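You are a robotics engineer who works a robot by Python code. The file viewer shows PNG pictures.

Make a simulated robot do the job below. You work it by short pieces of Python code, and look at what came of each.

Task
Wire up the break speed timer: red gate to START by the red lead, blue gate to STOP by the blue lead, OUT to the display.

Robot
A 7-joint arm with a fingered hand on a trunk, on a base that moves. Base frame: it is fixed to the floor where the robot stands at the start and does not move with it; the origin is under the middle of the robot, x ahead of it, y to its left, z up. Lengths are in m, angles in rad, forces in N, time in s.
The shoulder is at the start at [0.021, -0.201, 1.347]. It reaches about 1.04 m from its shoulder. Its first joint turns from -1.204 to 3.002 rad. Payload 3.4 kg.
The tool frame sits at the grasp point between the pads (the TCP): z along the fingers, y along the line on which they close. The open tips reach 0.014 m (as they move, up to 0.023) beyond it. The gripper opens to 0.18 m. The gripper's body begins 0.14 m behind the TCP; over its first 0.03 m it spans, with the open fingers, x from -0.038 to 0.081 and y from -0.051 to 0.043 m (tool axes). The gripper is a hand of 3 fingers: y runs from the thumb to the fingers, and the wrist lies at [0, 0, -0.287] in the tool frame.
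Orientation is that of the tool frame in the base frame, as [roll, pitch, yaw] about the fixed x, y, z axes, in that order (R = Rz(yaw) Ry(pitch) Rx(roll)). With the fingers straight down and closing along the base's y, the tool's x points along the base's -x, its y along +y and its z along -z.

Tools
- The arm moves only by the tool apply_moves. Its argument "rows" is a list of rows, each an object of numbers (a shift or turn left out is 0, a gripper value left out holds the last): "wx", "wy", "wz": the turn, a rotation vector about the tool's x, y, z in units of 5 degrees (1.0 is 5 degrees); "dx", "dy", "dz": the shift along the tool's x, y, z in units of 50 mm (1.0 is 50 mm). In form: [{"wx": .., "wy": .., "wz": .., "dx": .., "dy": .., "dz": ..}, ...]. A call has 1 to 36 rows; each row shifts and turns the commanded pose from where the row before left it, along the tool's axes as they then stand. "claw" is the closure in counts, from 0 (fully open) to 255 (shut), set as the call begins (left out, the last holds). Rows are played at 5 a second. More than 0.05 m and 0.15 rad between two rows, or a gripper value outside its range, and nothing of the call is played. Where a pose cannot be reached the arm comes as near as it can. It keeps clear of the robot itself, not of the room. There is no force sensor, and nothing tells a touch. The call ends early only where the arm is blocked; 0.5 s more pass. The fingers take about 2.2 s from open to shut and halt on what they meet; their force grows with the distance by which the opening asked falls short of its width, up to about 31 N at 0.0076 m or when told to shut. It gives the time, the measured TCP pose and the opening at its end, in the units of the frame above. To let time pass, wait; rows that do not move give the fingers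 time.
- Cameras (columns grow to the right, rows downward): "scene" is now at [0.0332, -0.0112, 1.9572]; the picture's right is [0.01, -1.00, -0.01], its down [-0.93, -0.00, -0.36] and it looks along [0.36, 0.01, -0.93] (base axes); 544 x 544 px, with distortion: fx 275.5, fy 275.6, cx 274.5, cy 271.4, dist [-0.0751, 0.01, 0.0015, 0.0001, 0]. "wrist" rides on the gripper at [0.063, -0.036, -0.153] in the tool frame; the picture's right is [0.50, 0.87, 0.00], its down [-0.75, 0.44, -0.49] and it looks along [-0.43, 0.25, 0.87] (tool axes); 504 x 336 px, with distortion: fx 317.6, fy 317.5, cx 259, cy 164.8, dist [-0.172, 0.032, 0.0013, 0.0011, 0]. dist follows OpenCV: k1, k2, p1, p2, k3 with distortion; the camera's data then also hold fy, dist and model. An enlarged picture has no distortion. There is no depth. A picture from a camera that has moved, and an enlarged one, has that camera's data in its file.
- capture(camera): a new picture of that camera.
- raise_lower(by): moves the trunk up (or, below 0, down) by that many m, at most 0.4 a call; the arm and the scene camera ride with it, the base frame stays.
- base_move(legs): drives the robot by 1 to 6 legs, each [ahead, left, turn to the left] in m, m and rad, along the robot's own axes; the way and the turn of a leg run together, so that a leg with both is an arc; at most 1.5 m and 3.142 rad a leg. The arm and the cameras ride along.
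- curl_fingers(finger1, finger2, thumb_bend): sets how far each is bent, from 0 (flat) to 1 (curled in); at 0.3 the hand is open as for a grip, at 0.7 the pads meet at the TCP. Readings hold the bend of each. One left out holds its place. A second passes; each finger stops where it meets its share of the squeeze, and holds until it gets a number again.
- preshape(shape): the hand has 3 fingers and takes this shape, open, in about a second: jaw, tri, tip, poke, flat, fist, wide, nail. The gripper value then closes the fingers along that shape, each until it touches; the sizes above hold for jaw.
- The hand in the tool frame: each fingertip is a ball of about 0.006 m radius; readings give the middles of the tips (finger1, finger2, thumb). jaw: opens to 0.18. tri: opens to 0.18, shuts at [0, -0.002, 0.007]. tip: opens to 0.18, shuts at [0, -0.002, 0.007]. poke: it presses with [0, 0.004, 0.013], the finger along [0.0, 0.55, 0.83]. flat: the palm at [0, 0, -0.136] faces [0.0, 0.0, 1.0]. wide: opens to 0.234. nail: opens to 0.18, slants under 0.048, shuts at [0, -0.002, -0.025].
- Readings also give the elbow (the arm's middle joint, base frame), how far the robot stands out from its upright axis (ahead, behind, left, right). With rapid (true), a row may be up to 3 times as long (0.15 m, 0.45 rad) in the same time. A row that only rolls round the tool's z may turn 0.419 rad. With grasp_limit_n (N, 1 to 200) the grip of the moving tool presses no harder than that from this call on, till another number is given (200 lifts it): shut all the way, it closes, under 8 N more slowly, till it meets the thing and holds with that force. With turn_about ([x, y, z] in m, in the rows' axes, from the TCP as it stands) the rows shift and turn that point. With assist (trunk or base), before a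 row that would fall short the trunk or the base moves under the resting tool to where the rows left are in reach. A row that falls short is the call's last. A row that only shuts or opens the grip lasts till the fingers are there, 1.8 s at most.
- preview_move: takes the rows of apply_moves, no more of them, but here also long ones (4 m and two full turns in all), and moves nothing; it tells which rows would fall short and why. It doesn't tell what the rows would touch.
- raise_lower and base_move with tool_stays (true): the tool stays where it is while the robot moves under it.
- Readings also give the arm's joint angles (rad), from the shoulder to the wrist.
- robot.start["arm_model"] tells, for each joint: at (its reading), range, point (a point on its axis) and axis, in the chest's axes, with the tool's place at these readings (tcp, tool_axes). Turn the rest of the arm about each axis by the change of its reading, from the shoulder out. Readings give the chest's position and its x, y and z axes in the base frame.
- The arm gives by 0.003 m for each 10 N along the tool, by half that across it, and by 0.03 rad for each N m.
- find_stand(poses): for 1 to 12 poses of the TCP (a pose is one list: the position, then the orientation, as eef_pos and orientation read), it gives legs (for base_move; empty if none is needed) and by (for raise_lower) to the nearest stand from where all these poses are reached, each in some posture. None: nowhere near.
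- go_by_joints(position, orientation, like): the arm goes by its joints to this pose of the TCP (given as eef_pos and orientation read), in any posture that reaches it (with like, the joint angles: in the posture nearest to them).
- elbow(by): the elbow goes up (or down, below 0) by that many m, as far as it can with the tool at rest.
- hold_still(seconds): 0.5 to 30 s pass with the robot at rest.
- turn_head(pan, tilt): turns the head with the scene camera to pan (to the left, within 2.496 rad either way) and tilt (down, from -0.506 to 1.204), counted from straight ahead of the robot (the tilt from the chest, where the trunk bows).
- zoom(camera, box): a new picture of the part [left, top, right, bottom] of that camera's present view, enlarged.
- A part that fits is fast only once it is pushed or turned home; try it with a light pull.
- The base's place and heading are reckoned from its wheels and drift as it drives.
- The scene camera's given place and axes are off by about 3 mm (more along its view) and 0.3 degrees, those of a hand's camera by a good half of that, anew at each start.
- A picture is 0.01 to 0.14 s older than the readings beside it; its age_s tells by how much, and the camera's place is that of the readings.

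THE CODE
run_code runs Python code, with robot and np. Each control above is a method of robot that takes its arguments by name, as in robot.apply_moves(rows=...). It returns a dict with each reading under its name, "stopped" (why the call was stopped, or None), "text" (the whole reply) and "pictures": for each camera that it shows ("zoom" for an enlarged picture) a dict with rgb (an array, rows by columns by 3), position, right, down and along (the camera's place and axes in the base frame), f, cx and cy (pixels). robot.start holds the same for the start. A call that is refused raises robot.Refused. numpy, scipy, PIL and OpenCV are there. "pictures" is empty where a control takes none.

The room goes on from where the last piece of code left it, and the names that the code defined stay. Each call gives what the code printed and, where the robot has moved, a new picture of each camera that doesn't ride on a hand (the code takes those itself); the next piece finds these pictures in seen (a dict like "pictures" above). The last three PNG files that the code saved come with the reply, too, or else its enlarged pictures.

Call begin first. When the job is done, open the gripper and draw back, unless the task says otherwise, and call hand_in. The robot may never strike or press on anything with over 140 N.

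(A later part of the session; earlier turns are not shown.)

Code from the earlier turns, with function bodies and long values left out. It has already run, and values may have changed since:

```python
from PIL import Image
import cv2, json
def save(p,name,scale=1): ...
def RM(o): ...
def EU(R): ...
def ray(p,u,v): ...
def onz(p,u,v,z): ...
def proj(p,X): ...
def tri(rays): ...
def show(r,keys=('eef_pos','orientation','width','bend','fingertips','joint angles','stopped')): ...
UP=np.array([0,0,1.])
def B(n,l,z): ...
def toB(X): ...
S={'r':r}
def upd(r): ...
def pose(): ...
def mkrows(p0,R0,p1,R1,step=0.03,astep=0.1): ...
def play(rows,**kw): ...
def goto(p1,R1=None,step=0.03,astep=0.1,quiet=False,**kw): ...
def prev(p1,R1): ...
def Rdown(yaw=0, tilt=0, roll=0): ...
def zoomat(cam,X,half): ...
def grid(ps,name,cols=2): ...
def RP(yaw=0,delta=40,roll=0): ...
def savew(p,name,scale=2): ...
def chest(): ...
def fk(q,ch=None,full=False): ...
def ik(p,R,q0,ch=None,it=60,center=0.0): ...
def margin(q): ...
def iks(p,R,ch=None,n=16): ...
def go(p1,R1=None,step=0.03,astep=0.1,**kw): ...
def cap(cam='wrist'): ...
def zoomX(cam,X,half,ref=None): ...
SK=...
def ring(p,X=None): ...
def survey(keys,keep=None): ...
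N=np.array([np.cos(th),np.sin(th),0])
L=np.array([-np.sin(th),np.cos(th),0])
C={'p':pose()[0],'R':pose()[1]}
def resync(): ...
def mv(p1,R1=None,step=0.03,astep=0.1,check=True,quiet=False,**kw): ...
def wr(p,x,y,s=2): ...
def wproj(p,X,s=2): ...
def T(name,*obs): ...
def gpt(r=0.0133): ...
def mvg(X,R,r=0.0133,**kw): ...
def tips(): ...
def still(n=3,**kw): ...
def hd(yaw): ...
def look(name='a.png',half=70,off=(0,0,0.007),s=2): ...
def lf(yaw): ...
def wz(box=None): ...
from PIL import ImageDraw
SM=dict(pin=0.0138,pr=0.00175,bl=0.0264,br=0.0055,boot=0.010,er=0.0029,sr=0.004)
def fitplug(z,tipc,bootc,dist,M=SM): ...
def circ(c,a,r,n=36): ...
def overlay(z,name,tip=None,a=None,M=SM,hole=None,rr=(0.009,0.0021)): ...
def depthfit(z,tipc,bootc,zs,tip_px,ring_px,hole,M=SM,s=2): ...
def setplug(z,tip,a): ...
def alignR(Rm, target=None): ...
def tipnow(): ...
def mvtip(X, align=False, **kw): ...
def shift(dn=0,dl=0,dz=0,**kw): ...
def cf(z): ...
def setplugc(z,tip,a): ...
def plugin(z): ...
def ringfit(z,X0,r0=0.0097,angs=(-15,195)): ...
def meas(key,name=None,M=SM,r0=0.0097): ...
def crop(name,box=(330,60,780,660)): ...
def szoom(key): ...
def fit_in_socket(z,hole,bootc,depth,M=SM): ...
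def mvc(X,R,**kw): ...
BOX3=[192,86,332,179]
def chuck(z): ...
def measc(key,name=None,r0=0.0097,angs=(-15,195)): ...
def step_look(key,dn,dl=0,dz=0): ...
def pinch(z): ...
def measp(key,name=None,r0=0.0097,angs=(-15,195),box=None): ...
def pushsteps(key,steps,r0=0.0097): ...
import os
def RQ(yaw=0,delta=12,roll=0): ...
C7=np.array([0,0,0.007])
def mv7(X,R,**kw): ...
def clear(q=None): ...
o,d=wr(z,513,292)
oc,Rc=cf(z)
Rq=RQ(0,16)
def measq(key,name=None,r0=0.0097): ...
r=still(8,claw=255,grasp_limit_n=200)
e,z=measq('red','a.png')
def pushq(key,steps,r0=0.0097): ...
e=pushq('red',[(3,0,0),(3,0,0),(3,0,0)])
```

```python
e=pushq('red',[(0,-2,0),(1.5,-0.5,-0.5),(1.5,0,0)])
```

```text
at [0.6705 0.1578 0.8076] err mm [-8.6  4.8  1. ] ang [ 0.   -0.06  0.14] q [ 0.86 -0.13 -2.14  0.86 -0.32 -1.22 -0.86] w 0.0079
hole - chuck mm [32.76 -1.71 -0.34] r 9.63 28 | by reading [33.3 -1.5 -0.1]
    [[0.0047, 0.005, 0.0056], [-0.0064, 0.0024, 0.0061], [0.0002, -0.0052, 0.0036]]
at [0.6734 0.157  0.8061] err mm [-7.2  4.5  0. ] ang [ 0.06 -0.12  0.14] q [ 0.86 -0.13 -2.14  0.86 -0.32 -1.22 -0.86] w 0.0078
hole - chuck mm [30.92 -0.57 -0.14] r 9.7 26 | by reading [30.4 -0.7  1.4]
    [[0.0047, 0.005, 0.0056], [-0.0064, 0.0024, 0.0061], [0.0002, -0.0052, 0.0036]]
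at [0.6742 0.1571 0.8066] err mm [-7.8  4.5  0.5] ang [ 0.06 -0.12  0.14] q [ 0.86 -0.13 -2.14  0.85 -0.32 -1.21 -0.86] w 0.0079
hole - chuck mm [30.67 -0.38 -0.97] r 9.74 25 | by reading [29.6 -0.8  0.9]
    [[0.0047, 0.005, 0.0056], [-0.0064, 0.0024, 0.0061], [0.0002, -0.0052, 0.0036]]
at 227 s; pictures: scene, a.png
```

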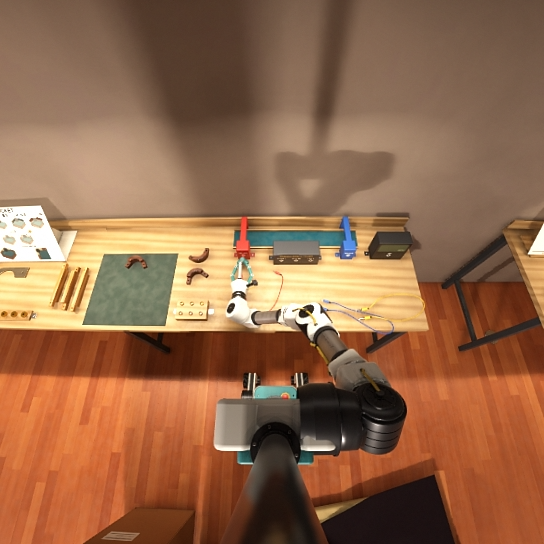

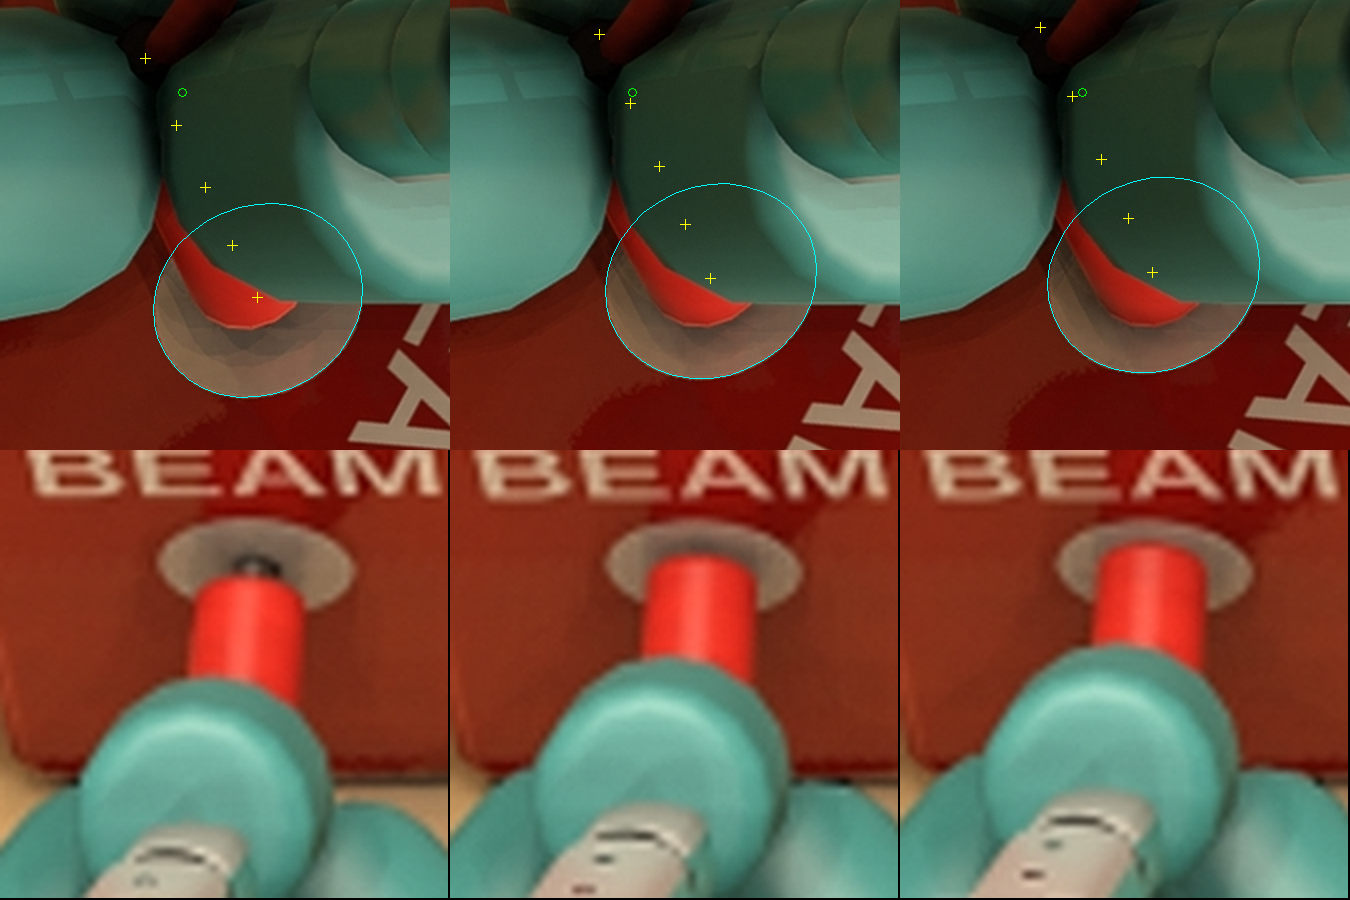

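```python
e=pushq('red',[(1.5,-0.3,-0.3),(1.5,0,0)])
```

```text
at [0.6743 0.1569 0.8065] err mm [-9.3  4.7  0.7] ang [ 0.06 -0.23  0.25] q [ 0.86 -0.13 -2.14  0.84 -0.32 -1.21 -0.86] w 0.0079
hole - chuck mm [30.58 -0.32 -0.83] r 9.73 25 | by reading [29.5 -0.6  1. ]
    [[0.0047, 0.005, 0.0056], [-0.0064, 0.0024, 0.0061], [0.0002, -0.0052, 0.0036]]
at [0.6744 0.157  0.8064] err mm [-10.6   4.7   0.6] ang [ 0.06 -0.23  0.25] q [ 0.86 -0.13 -2.14  0.84 -0.32 -1.21 -0.86] w 0.008
hole - chuck mm [30.57 -0.35 -0.72] r 9.73 25 | by reading [29.4 -0.7  1.1]
    [[0.0047, 0.005, 0.0056], [-0.0064, 0.0024, 0.0061], [0.0002, -0.0052, 0.0036]]
at 228 s; pictures: scene, a.png
```

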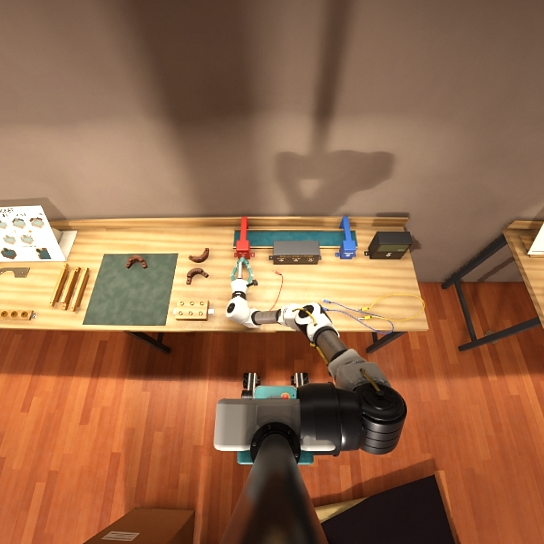

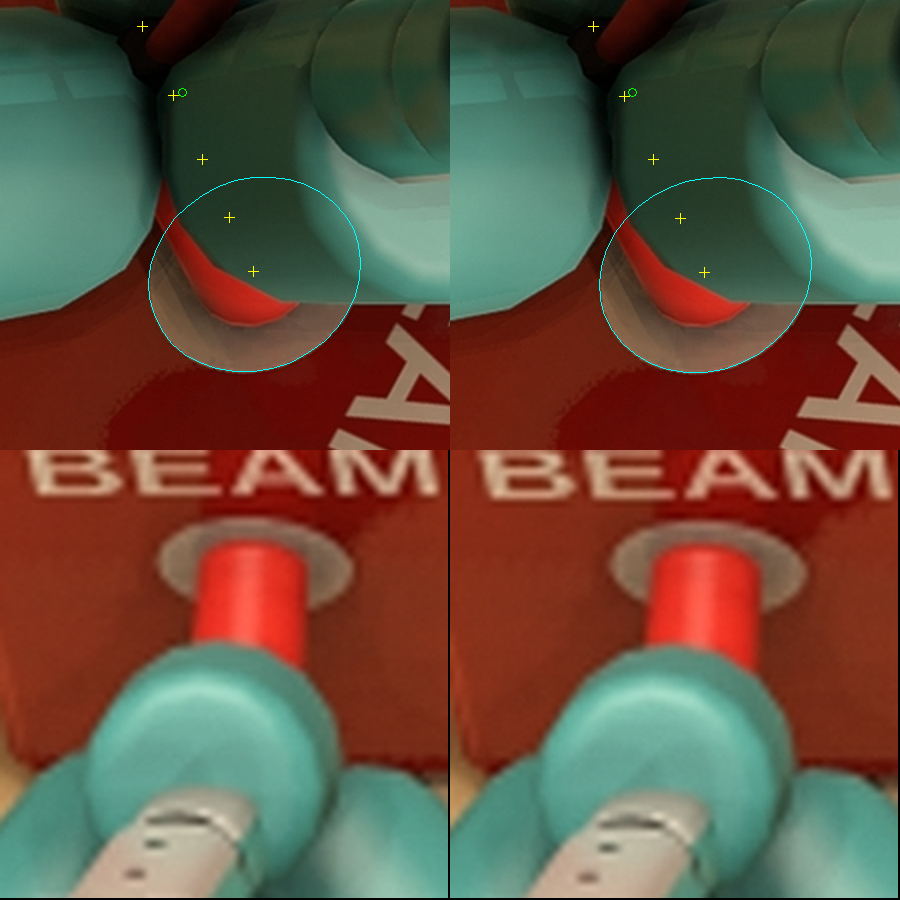

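```python
shift(-7.5,2.5,0.5)
r=still(4,claw=218); show(r)
shift(0,0,30,step=0.008)
mv7(SK['red']+B(-0.09,0,0.07),RQ(0,25),step=0.02)
mv7(B(0.60,0.06,0.89),RP(0,60),step=0.02)
grid([szoom('red')],'b.png',1)
savew(cap(),'a.png')
zs=zoomX('scene',B(0.55,0.05,0.77),70); save(zs,'c.png',1.5)
```

```text
at [0.6741 0.157  0.8064] err mm [-3.5  2.2  0.1] ang [-0.06 -0.12  0.02] q [ 0.86 -0.13 -2.14  0.85 -0.32 -1.22 -0.86] w 0.0079
eef_pos [0.4997, 0.4801, 0.8068] | orientation [-1.85, 0.0, -1.032] | width 0.0255 | bend [0.64, 0.64, 0.64] | fingertips [[0.0167, 0.0093, 0.0068], [-0.0166, 0.0098, 0.0073], [-0.0003, -0.019, 0.0077]] | joint angles [0.864, -0.127, -2.138, 0.857, -0.316, -1.218, -0.867] | stopped None | 
at [0.6749 0.1564 0.835 ] err mm [-2.6  1.7 -1.3] ang [-0.    0.17  0.02] q [ 0.91 -0.09 -2.1   0.99 -0.31 -1.27 -0.93] w 0.0255
at [0.6128 0.1584 0.8779] err mm [-1.4  2.  -0.7] ang [-0.06 -0.01  0.31] q [ 0.97  0.03 -2.    1.43 -0.17 -1.47 -1.13] w 0.0255
at [0.595  0.0622 0.8948] err mm [-1.5  2.2 -1.3] ang [-0.21  0.2  -0.02] q [ 0.56  0.08 -1.02  1.71  0.07 -1.66 -0.02] w 0.0255
at 238 s; pictures: scene, b.png, a.png, c.png
```

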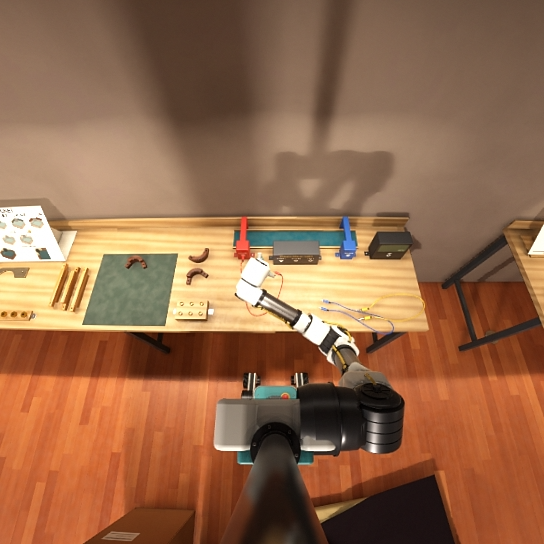

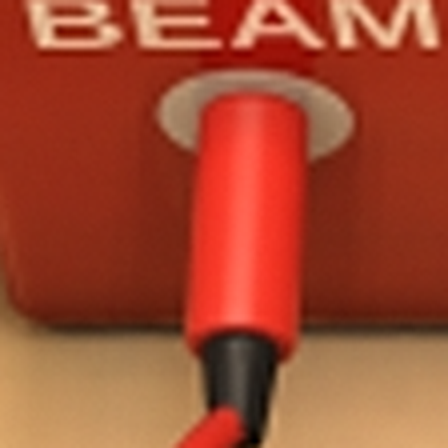

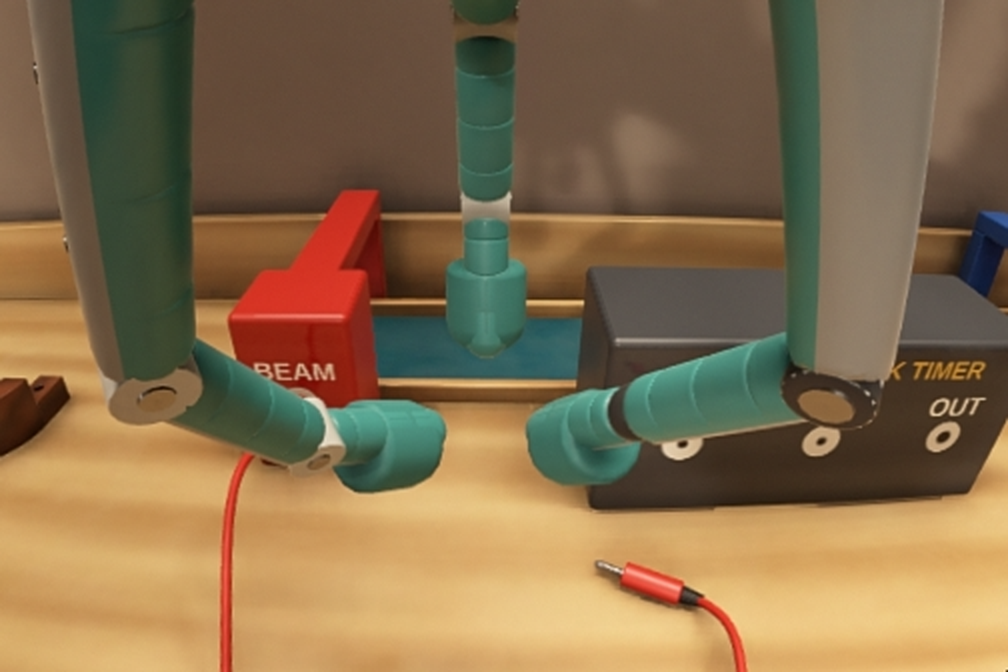

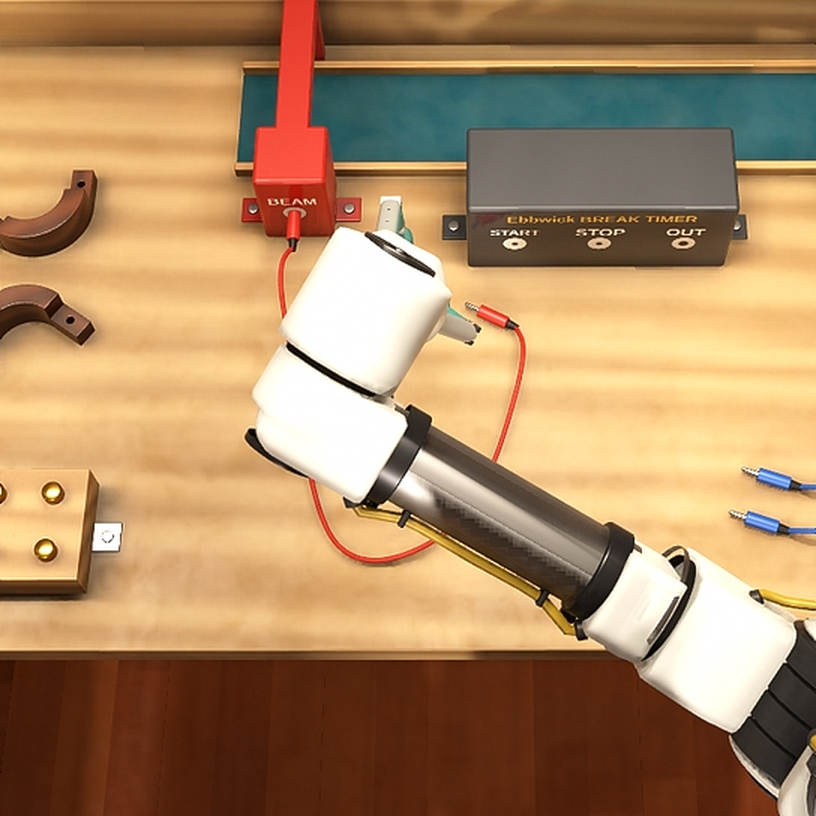

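```python
def projN(p,X):
    X=X-np.array(p['position']); c=X@np.stack([p['right'],p['down'],p['along']],1)
    x,y=c[...,0]/c[...,2],c[...,1]/c[...,2]
    if p.get('dist') is not None:
        k1,k2,p1,p2,k3=p['dist']; r2=x*x+y*y; s=1+k1*r2+k2*r2*r2+k3*r2**3
        x,y=x*s+2*p1*x*y+p2*(r2+2*x*x), y*s+p1*(r2+2*y*y)+2*p2*x*y
    return (p['f']*x+p['cx']).astype(np.float32),(p.get('fy',p['f'])*y+p['cy']).astype(np.float32)
def ortho(p,cn,cl,z,half=0.06,res=0.0002):
    k=np.arange(-half,half,res); nn=cn-k[:,None]+0*k[None,:]; ll=cl-k[None,:]+0*k[:,None]
    X=nn[...,None]*N+ll[...,None]*L+z*UP
    u,v=projN(p,X); return cv2.remap(np.asarray(p['rgb']),u,v,cv2.INTER_CUBIC),nn,ll
def colmask(im,col):
    h=cv2.cvtColor(im,cv2.COLOR_RGB2HSV).astype(int); H,Sa,V=h[...,0],h[...,1],h[...,2]
    if col=='red': return ((H<6)|(H>172))&(Sa>120)&(V>60)
    if col=='blue': return (H>100)&(H<125)&(Sa>70)&(V>50)
    if col=='yellow': return (H>=21)&(H<35)&(Sa>185)&(V>90)
def findplug(p,cn,cl,col,zax=0.764,M=SM,name=None):
    im,nn,ll=ortho(p,cn,cl,zax); m=colmask(im,col).astype(np.uint8)
    m=cv2.morphologyEx(m,cv2.MORPH_CLOSE,cv2.getStructuringElement(cv2.MORPH_ELLIPSE,(9,9)))
    m=cv2.morphologyEx(m,cv2.MORPH_OPEN,cv2.getStructuringElement(cv2.MORPH_ELLIPSE,(35,35)))
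    n,lab,st,ce=cv2.connectedComponentsWithStats(m)
    i=min(range(1,n),key=lambda i:np.linalg.norm(ce[i]-300))
    P2=np.stack([nn[lab==i],ll[lab==i]],1); c=P2.mean(0); w,v=np.linalg.eigh(np.cov(P2.T)); d=v[:,1]
    def dark(s):
        q=c+d*s*(M['bl']/2+0.005); sel=(np.hypot(nn-q[0],ll-q[1])<0.0025); return np.median(im[sel].max(1))
    if dark(1)<dark(-1): d=-d
    yaw=np.degrees(np.arctan2(d[1],d[0])); t=(P2-c)@d; s=(P2-c)@np.array([-d[1],d[0]])
    print('centre',c.round(4),'yaw',round(yaw,1),'len',round(np.ptp(t),4),'wid',round(np.ptp(s),4))
    if name:
        I=Image.fromarray(im); dr=ImageDraw.Draw(I); f=lambda q:((cl-q[1]+0.06)/0.0002,(cn-q[0]+0.06)/0.0002); e=np.array([-d[1],d[0]])
        dr.line([f(c+d*a*M['bl']/2+e*b*M['br']) for a,b in ((1,1),(1,-1),(-1,-1),(-1,1),(1,1))],fill=(0,255,0)); dr.line([f(c),f(c+d*(M['bl']/2+M['pin']))],fill=(0,255,0))
        I.save(name)
    return B(c[0],c[1],zax),yaw
pw=cap(); o,d=wr(pw,652,584); Xp=o+d*(0.764-o[2])/d[2]; print(toB(Xp))
def viewplug(Xp,yaw,col,**kw):
    # camera about 0.21 m above the plug, the plug in the clear part of the picture behind the fingers
    R=RP(yaw,100)
    mv(Xp+hd(yaw)*0.035+UP*0.06,R,step=0.03)
    upd(robot.hold_still(seconds=0.5))
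    z=zoomX('wrist',Xp,100); b=toB(Xp)
    return findplug(z,b[0],b[1],col,name='a.png',**kw)
print(robot.preview_move(rows=mkrows(C['p'],C['R'],Xp+hd(66)*0.035+UP*0.06,RP(66,100),0.04,0.14))['text'])
mv7(B(0.57,0.0,0.90),RP(50,80))
```

```text
[ 0.632 -0.012  0.764]
every row is in reach
fingertips at the last pose, as now bent (base frame): [[0.526, 0.336, 0.818], [0.54, 0.366, 0.812], [0.56, 0.34, 0.818]]
at [0.5685 0.0001 0.9065] err mm [-0.7  1.  -0.4] ang [0.1  0.16 0.01] q [ 0.75  0.29 -0.94  1.76  0.77 -1.76 -0.87] w 0.0255
at 240 s; pictures: scene
```

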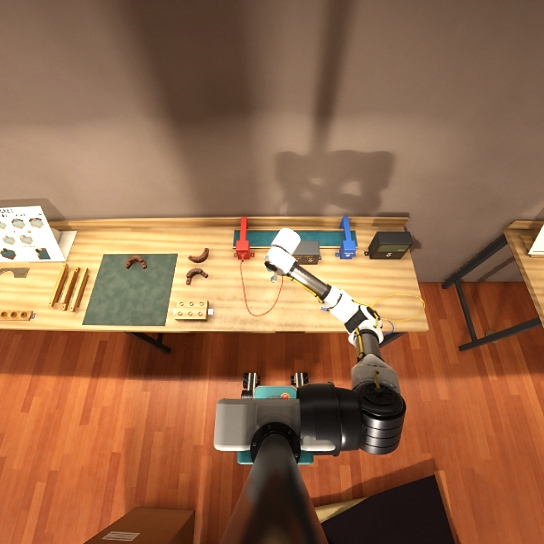

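```python
mv7(B(0.635,0.03,0.885),RP(62,85))
upd(robot.hold_still(seconds=0.5))
savew(cap(),'b.png')
z=zoomX('wrist',Xp,100); b=toB(Xp)
Xa,yawA=findplug(z,b[0],b[1],'red',name='a.png')
```

```text
at [0.6322 0.0308 0.8919] err mm [-2.5  1.3 -0.1] ang [ 0.05  0.34 -0.14] q [ 0.94  0.13 -1.04  1.34  0.86 -1.69 -1.18] w 0.0255
centre [ 0.6312 -0.012 ] yaw 62.6 len 0.0272 wid 0.0105
at 242 s; pictures: scene, b.png, a.png
```

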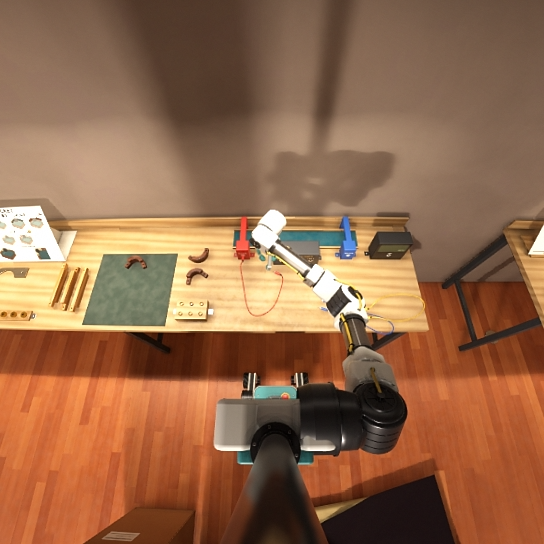

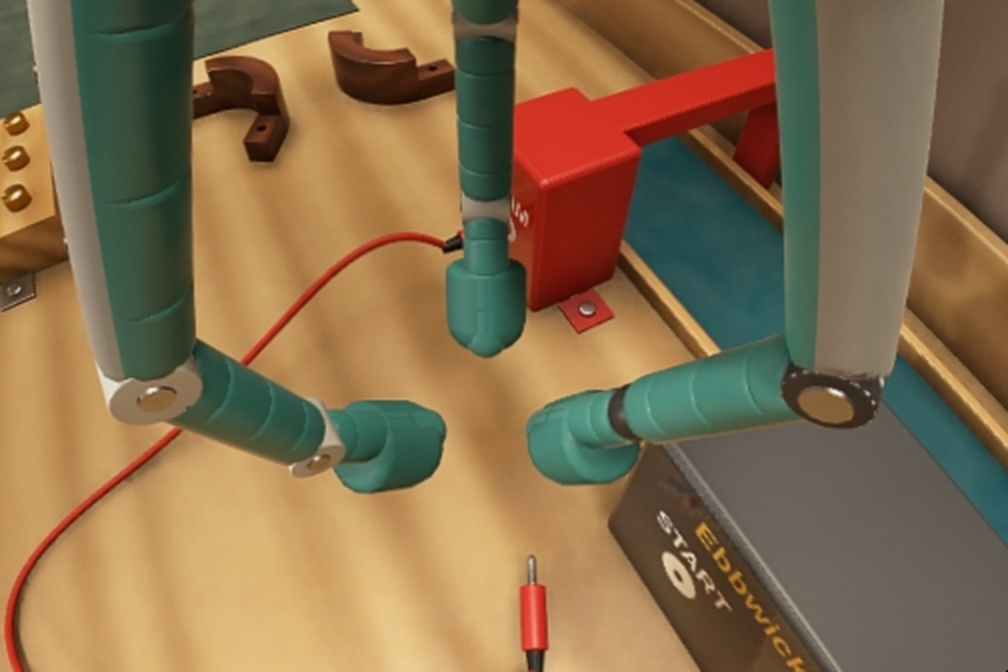

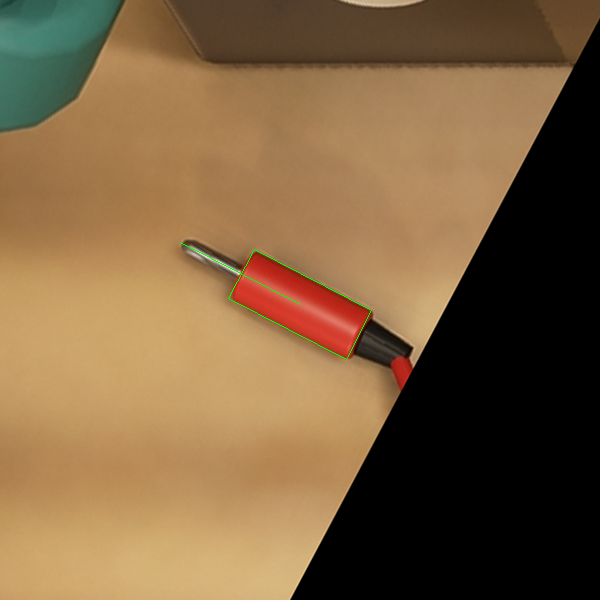

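```python
BIAS=B(-0.0015,0.0013,-0.001)   # measured minus commanded, in free air
def hover(Xc,yaw,back=0.006,claw=228,delta=46,first=0.06):
    G=Xc-hd(yaw)*back; G[2]=0.767; R=RP(yaw,delta)
    mvg(G+UP*first-BIAS,R,step=0.02,claw=claw)
    mvg(G+UP*0.022-BIAS,R,step=0.012)
    mvg(G+UP*0.010-BIAS,R,step=0.006)
    upd(robot.hold_still(seconds=0.5))
    z=wz(BOX3); savew(z,'a.png'); print(tips())
    return G,R,z
G,Rg,z=hover(Xa,yawA)
```

```text
at [ 0.6284 -0.0181  0.8363] err mm [-1.5  0.6 -1.4] ang [-0.15  0.09 -0.07] q [ 0.5   0.48 -0.76  1.64  0.99 -0.99 -1.51] w 0.0192
at [ 0.6283 -0.018   0.7984] err mm [-1.6  0.7 -1.3] ang [-0.07  0.13  0.11] q [ 0.48  0.46 -0.78  1.56  1.   -0.92 -1.58] w 0.0192
at [ 0.6291 -0.0182  0.7877] err mm [-0.8  0.6  0. ] ang [-0.07  0.13  0.06] q [ 0.48  0.45 -0.78  1.52  1.01 -0.9  -1.6 ] w 0.0192
[[ 0.6163 -0.0126  0.7764]
 [ 0.6368 -0.004   0.7936]
 [ 0.6409 -0.0253  0.7769]]
at 247 s; pictures: scene, a.png
```

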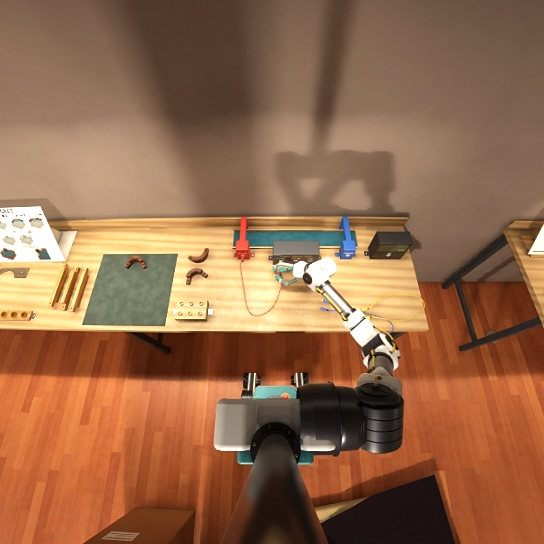

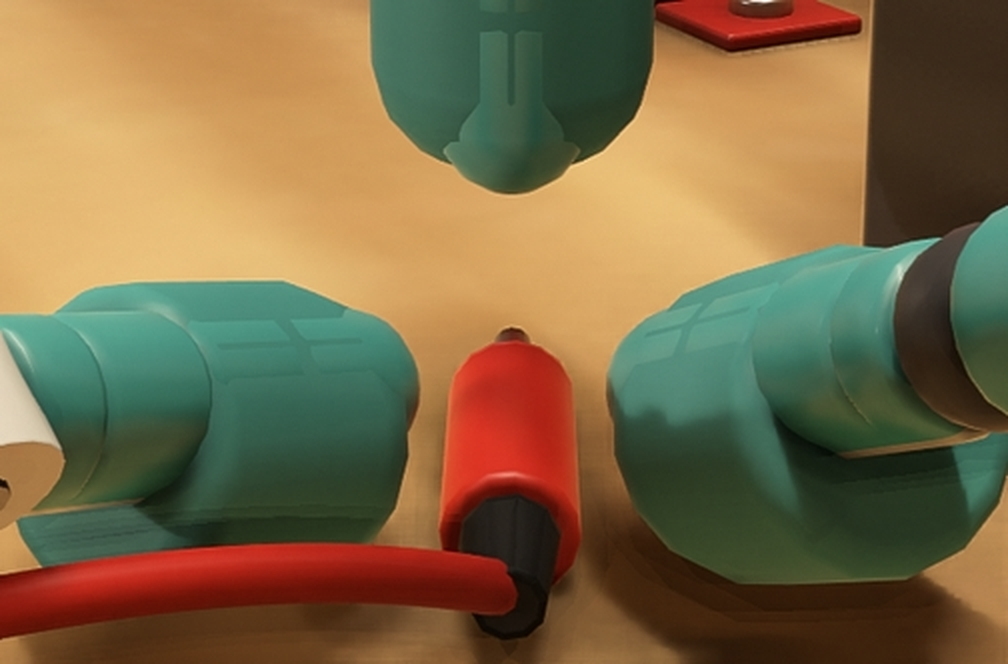

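```python
def pick(dz,dl=0,yaw=0,b=0.7):
    d=lf(yaw)*dl/1000+UP*dz/1000
    mv(C['p']+d,C['R'],step=0.004,check=False); print(tips(),S['r']['fingertips'])
    r=upd(robot.curl_fingers(finger1=b,thumb_bend=b)); r=upd(robot.hold_still(seconds=0.6)); show(r); print(tips())
    z=wz(BOX3); savew(z,'a.png')
    shift(0,0,12); shift(0,0,33,step=0.008)
    z=wz(BOX3); savew(z,'b.png'); show(S['r'])
pick(-10.5,0,yawA)
```

```text
at [ 0.6286 -0.0173  0.7789] err mm [-1.3  1.5  1.7] ang [-0.07  0.13  0.06] q [ 0.48  0.44 -0.79  1.5   1.01 -0.89 -1.62] w 0.0193
[[ 0.6159 -0.0117  0.768 ]
 [ 0.6364 -0.0031  0.7852]
 [ 0.64   -0.0238  0.7697]] [[0.014, 0.0079, 0.0073], [-0.0141, 0.0076, 0.0067], [-0.0007, -0.0148, 0.0062]]
eef_pos [0.548, 0.3083, 0.7789] | orientation [2.69, 0.644, -2.187] | width 0.0022 | bend [0.7, 0.66, 0.65] | fingertips [[0.0062, -0.0008, 0.0079], [-0.0141, 0.0076, 0.0067], [0.0001, -0.0168, 0.0068]] | joint angles [0.478, 0.44, -0.789, 1.503, 1.016, -0.888, -1.621] | stopped None | 
[[ 0.627  -0.014   0.7692]
 [ 0.6364 -0.0022  0.7852]
 [ 0.6408 -0.0242  0.7681]]
at [ 0.6273 -0.0192  0.7894] err mm [-2.6 -0.4  0.2] ang [-0.    0.09  0.03] q [ 0.48  0.45 -0.78  1.53  1.01 -0.91 -1.6 ] w 0.0002
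at [ 0.6289 -0.0178  0.8218] err mm [-1.   1.  -0.4] ang [-0.    0.09  0.03] q [ 0.5   0.48 -0.78  1.61  1.   -0.96 -1.53] w 0.0002
eef_pos [0.549, 0.3072, 0.8218] | orientation [2.691, 0.644, -2.186] | width 0.0002 | bend [0.7, 0.66, 0.67] | fingertips [[0.0049, 0.0034, 0.0065], [-0.0141, 0.0076, 0.0067], [-0.0004, -0.0091, 0.0053]] | joint angles [0.496, 0.476, -0.777, 1.613, 0.998, -0.958, -1.532] | stopped None |
at 253 s; pictures: scene, a.png, b.png
```

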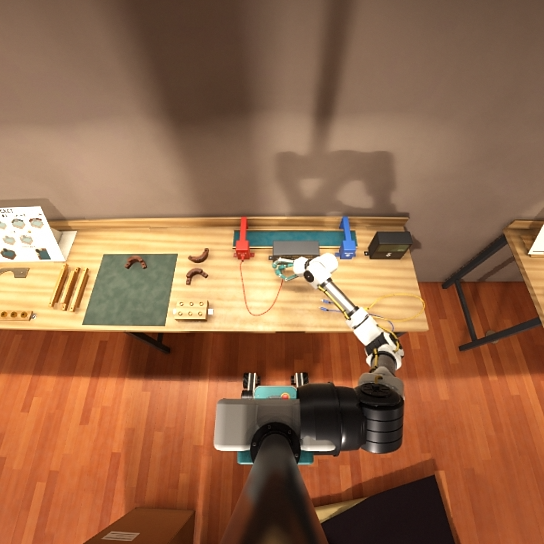

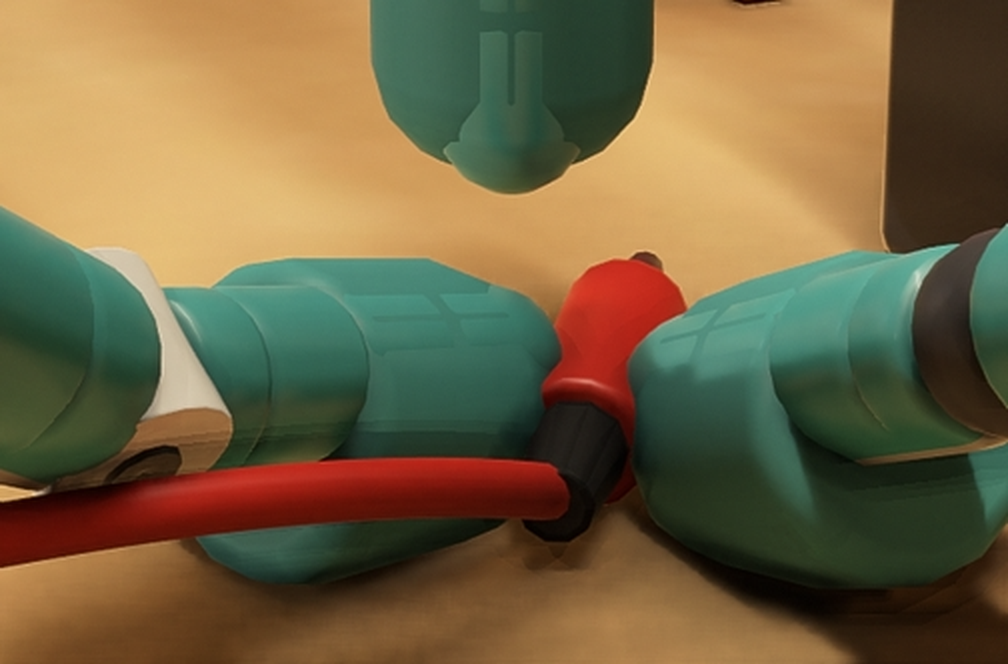

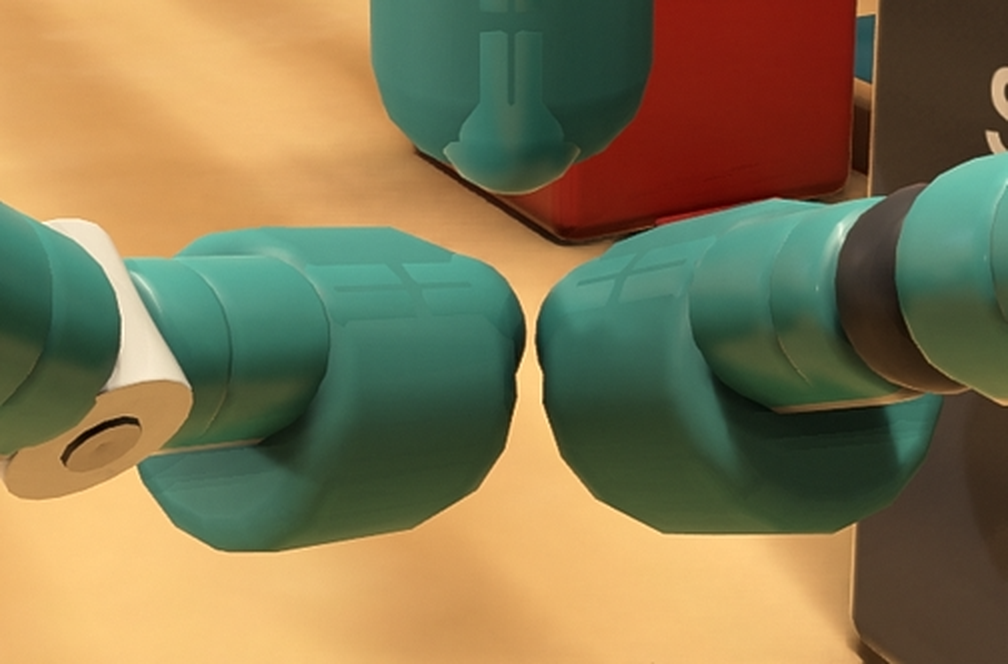

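```python
r=still(3,claw=228)
mv7(B(0.62,0.01,0.87),RP(62,60))
mv7(B(0.635,0.03,0.885),RP(62,85))
upd(robot.hold_still(seconds=0.5))
savew(cap(),'b.png')
z=zoomX('wrist',Xp,100); b=toB(Xp)
Xa,yawA=findplug(z,b[0],b[1],'red',name='a.png')
```

```text
at [0.6163 0.0104 0.8771] err mm [-2.   3.5  1. ] ang [ 0.1  -0.02 -0.02] q [ 0.64  0.4  -0.86  1.71  0.84 -1.31 -1.25] w 0.0184
at [0.6335 0.032  0.8912] err mm [-1.2  2.5 -0.8] ang [0.1  0.37 0.04] q [ 0.94  0.13 -1.04  1.34  0.86 -1.68 -1.18] w 0.0184
centre [ 0.6381 -0.0144] yaw 53.7 len 0.0273 wid 0.0106
at 257 s; pictures: scene, b.png, a.png
```

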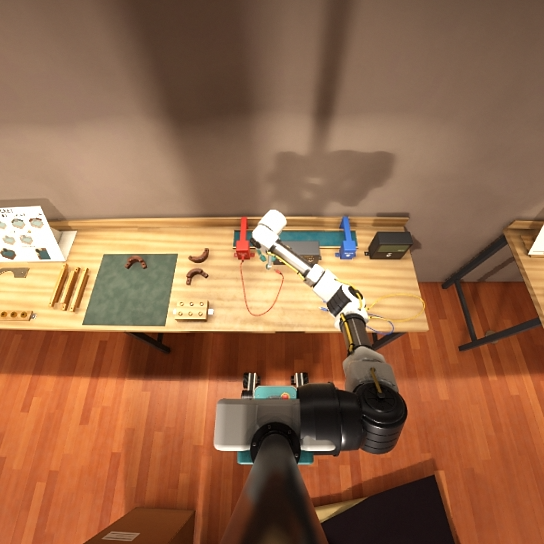

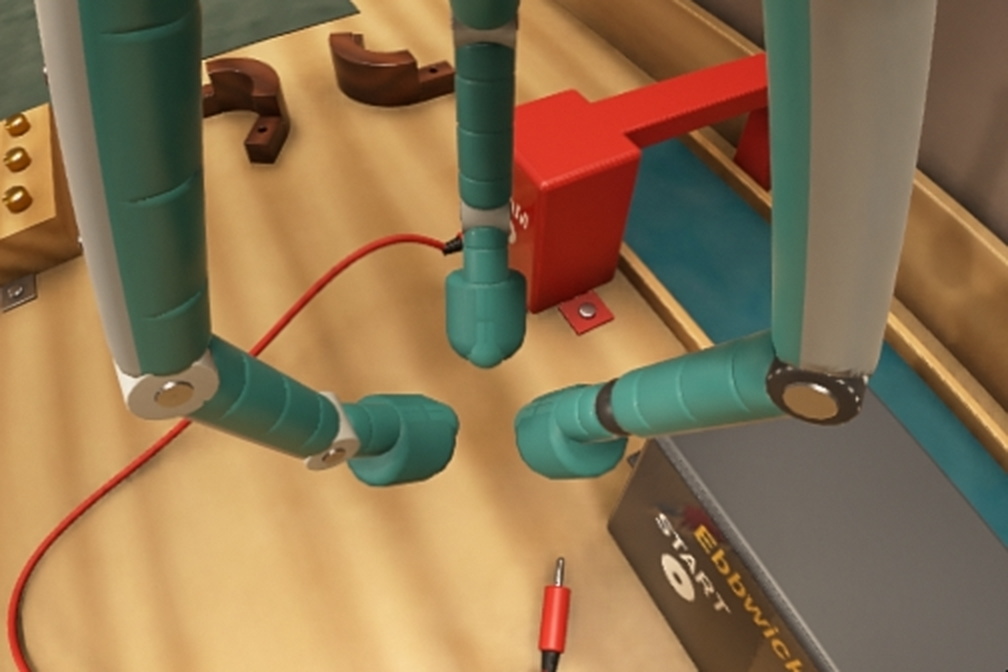

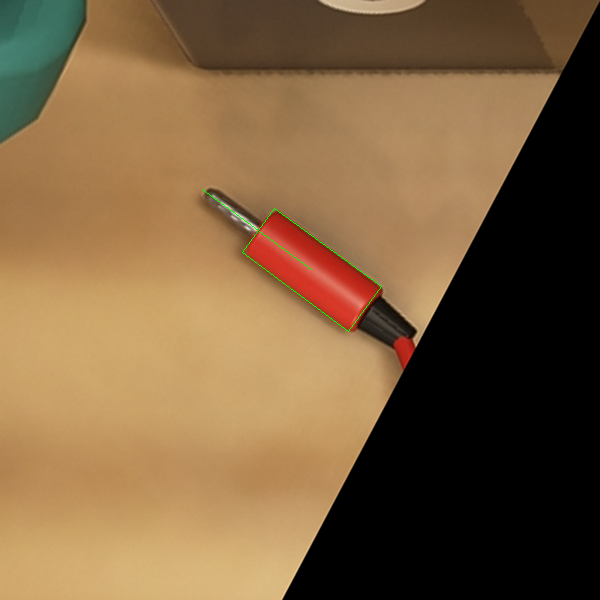

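```python
mv7(B(0.60,-0.01,0.88),RP(54,60))
G,Rg,z=hover(Xa,yawA,back=0.006,delta=50)
```

```text
at [ 0.5965 -0.0094  0.8869] err mm [-1.5  3.4  0.8] ang [-0.14  0.31  0.2 ] q [ 0.58  0.45 -0.85  1.85  0.75 -1.34 -1.06] w 0.0184
at [ 0.6344 -0.0185  0.838 ] err mm [-2.   1.5  0.4] ang [-0.2   0.38  0.27] q [ 0.5   0.46 -0.81  1.68  0.79 -1.02 -1.24] w 0.0184
at [ 0.6348 -0.0184  0.7981] err mm [-1.6  1.6 -1.5] ang [-0.2   0.38  0.27] q [ 0.48  0.44 -0.83  1.59  0.78 -0.95 -1.29] w 0.0184
at [ 0.6349 -0.0184  0.7859] err mm [-1.5  1.6 -1.7] ang [-0.2   0.38  0.27] q [ 0.48  0.43 -0.83  1.57  0.79 -0.92 -1.3 ] w 0.0184
[[ 0.6232 -0.0118  0.7756]
 [ 0.6452 -0.0056  0.7908]
 [ 0.6454 -0.0278  0.7757]]
at 262 s; pictures: scene, a.png
```

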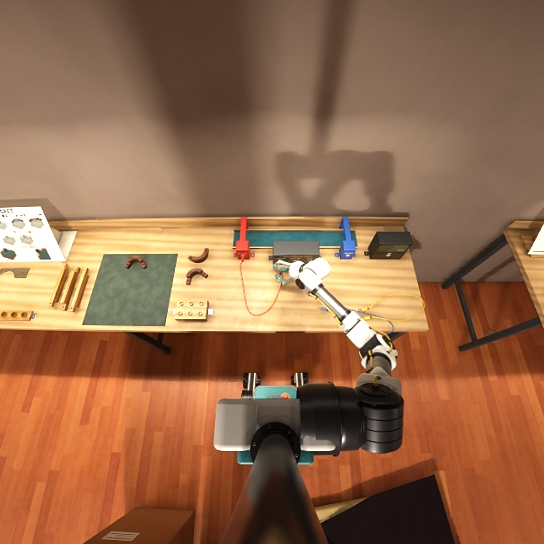

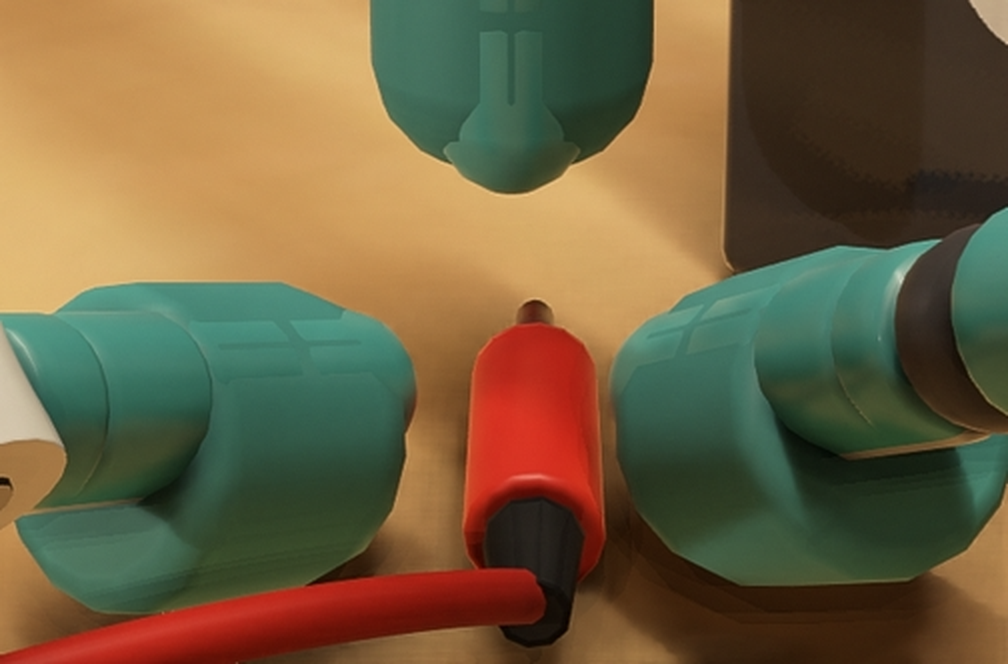

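```python
def sp(): 
    t=np.array(S['r']['fingertips']); return round(float(np.linalg.norm(t[0]-t[2]))*1000,1)
def pick2(dz,dl,yaw,b1=0.678,b2=0.7,press=2.2):
    ims=[]
    def snap(): savew(wz(BOX3),'t.png'); ims.append(crop('t.png',(290,150,740,650))); print('  tips',tips()[[0,2],2],S['r']['fingertips'],sp(),S['r']['bend'])
    mv(C['p']+lf(yaw)*dl/1000,C['R'],step=0.004,check=False,quiet=True)
    shift(0,0,dz); snap()
    upd(robot.curl_fingers(finger1=b1,thumb_bend=b1)); snap()
    shift(0,0,-press); snap()
    upd(robot.curl_fingers(finger1=b2,thumb_bend=b2)); upd(robot.hold_still(seconds=0.5)); snap()
    shift(0,0,6+press,step=0.003); snap()
    shift(0,0,30,step=0.008); upd(robot.hold_still(seconds=0.5)); snap()
    grid(ims,'a.png',3); os.remove('t.png')
pick2(-7.5,-1.6,yawA)
```

```text
at [ 0.6357 -0.0208  0.7805] err mm [-2.   0.1  0.4] ang [-0.2   0.38  0.15] q [ 0.48  0.43 -0.84  1.54  0.79 -0.91 -1.32] w 0.0184
  tips [0.7703 0.7704] [[0.0134, 0.008, 0.007], [-0.0141, 0.0076, 0.0067], [-0.0005, -0.0156, 0.0069]] 27.4 [0.66, 0.66, 0.66]
  tips [0.7705 0.7702] [[0.0121, 0.0069, 0.0071], [-0.0141, 0.0076, 0.0067], [0.0005, -0.013, 0.0074]] 23.0 [0.67, 0.66, 0.67]
at [ 0.6348 -0.0196  0.7771] err mm [-2.9  1.4 -0.8] ang [-0.2   0.38  0.27] q [ 0.48  0.43 -0.84  1.54  0.79 -0.9  -1.32] w 0.0077
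  tips [0.7672 0.7669] [[0.0121, 0.0069, 0.0071], [-0.0141, 0.0076, 0.0067], [0.0005, -0.013, 0.0074]] 23.0 [0.67, 0.66, 0.67]
  tips [0.7697 0.7698] [[0.0067, 0.0005, 0.008], [-0.0141, 0.0076, 0.0067], [0.001, -0.0143, 0.0058]] 16.0 [0.7, 0.66, 0.66]
at [ 0.6357 -0.0188  0.7868] err mm [-1.9  2.2  0.7] ang [-0.41  0.44  0.2 ] q [ 0.48  0.43 -0.84  1.56  0.79 -0.92 -1.31] w 0.0001
  tips [0.7764 0.7772] [[0.0072, -0.0012, 0.0079], [-0.0141, 0.0076, 0.0067], [0.001, -0.0143, 0.0058]] 14.6 [0.7, 0.66, 0.65]
at [ 0.6371 -0.019   0.814 ] err mm [-0.6  2.  -2.1] ang [-0.41  0.44  0.2 ] q [ 0.48  0.44 -0.81  1.63  0.78 -0.99 -1.27] w 0.0001
  tips [0.8038 0.8046] [[0.0072, -0.0012, 0.0079], [-0.0141, 0.0076, 0.0067], [0.001, -0.0143, 0.0058]] 14.6 [0.7, 0.66, 0.65]
at 270 s; pictures: scene, a.png
```

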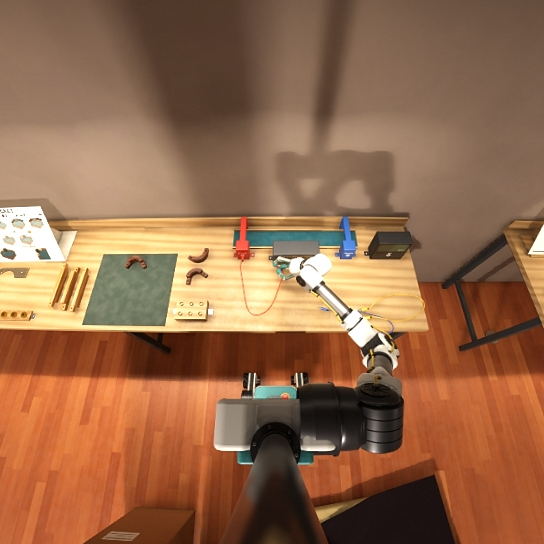

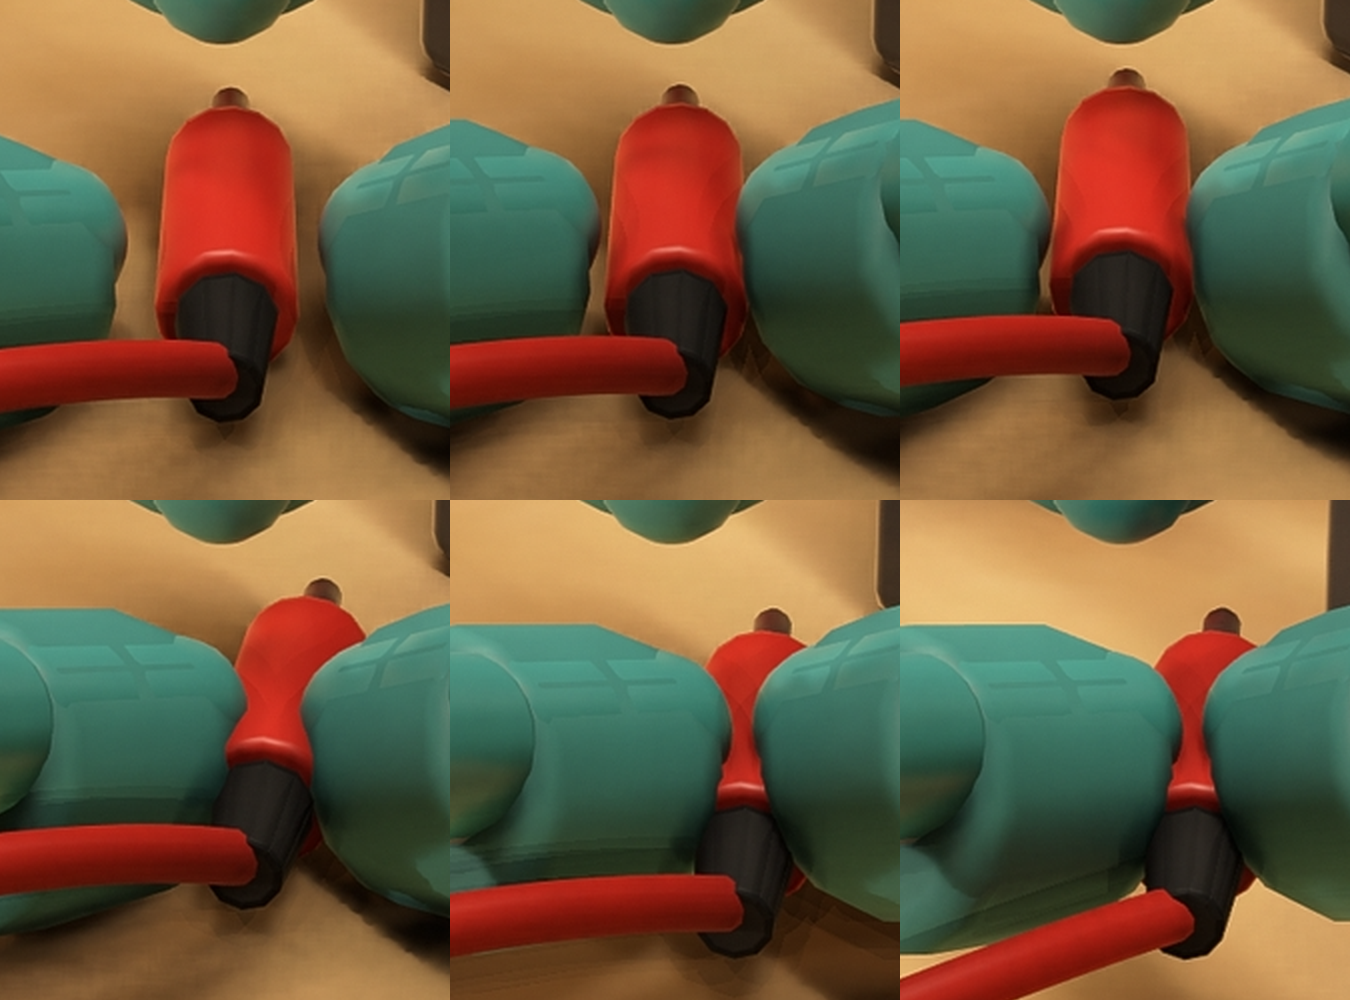

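```python
shift(-25,0,0,step=0.008)
r=upd(robot.curl_fingers(finger2=0.12)); r=upd(robot.hold_still(seconds=1)); show(r)
BOX=[200,96,300,162]
z=wz(BOX); savew(z,'a.png')
zs=zoomX('scene',B(0.65,-0.02,0.805),22); save(zs,'b.png',2)
```

```text
at [ 0.6113 -0.0206  0.8146] err mm [-1.3  0.4 -1.5] ang [0.22 0.33 0.18] q [ 0.43  0.48 -0.8   1.71  0.76 -0.99 -1.24] w 0.0001
eef_pos [0.5354, 0.2959, 0.8148] | orientation [2.736, 0.586, -2.313] | width 0.0001 | bend [0.7, 0.12, 0.68] | fingertips [[0.0059, 0.0036, 0.0074], [-0.1064, 0.0605, -0.0047], [0.0007, -0.0048, 0.0041]] | joint angles [0.431, 0.476, -0.803, 1.714, 0.757, -0.986, -1.237] | stopped None |
at 273 s; pictures: scene, a.png, b.png
```

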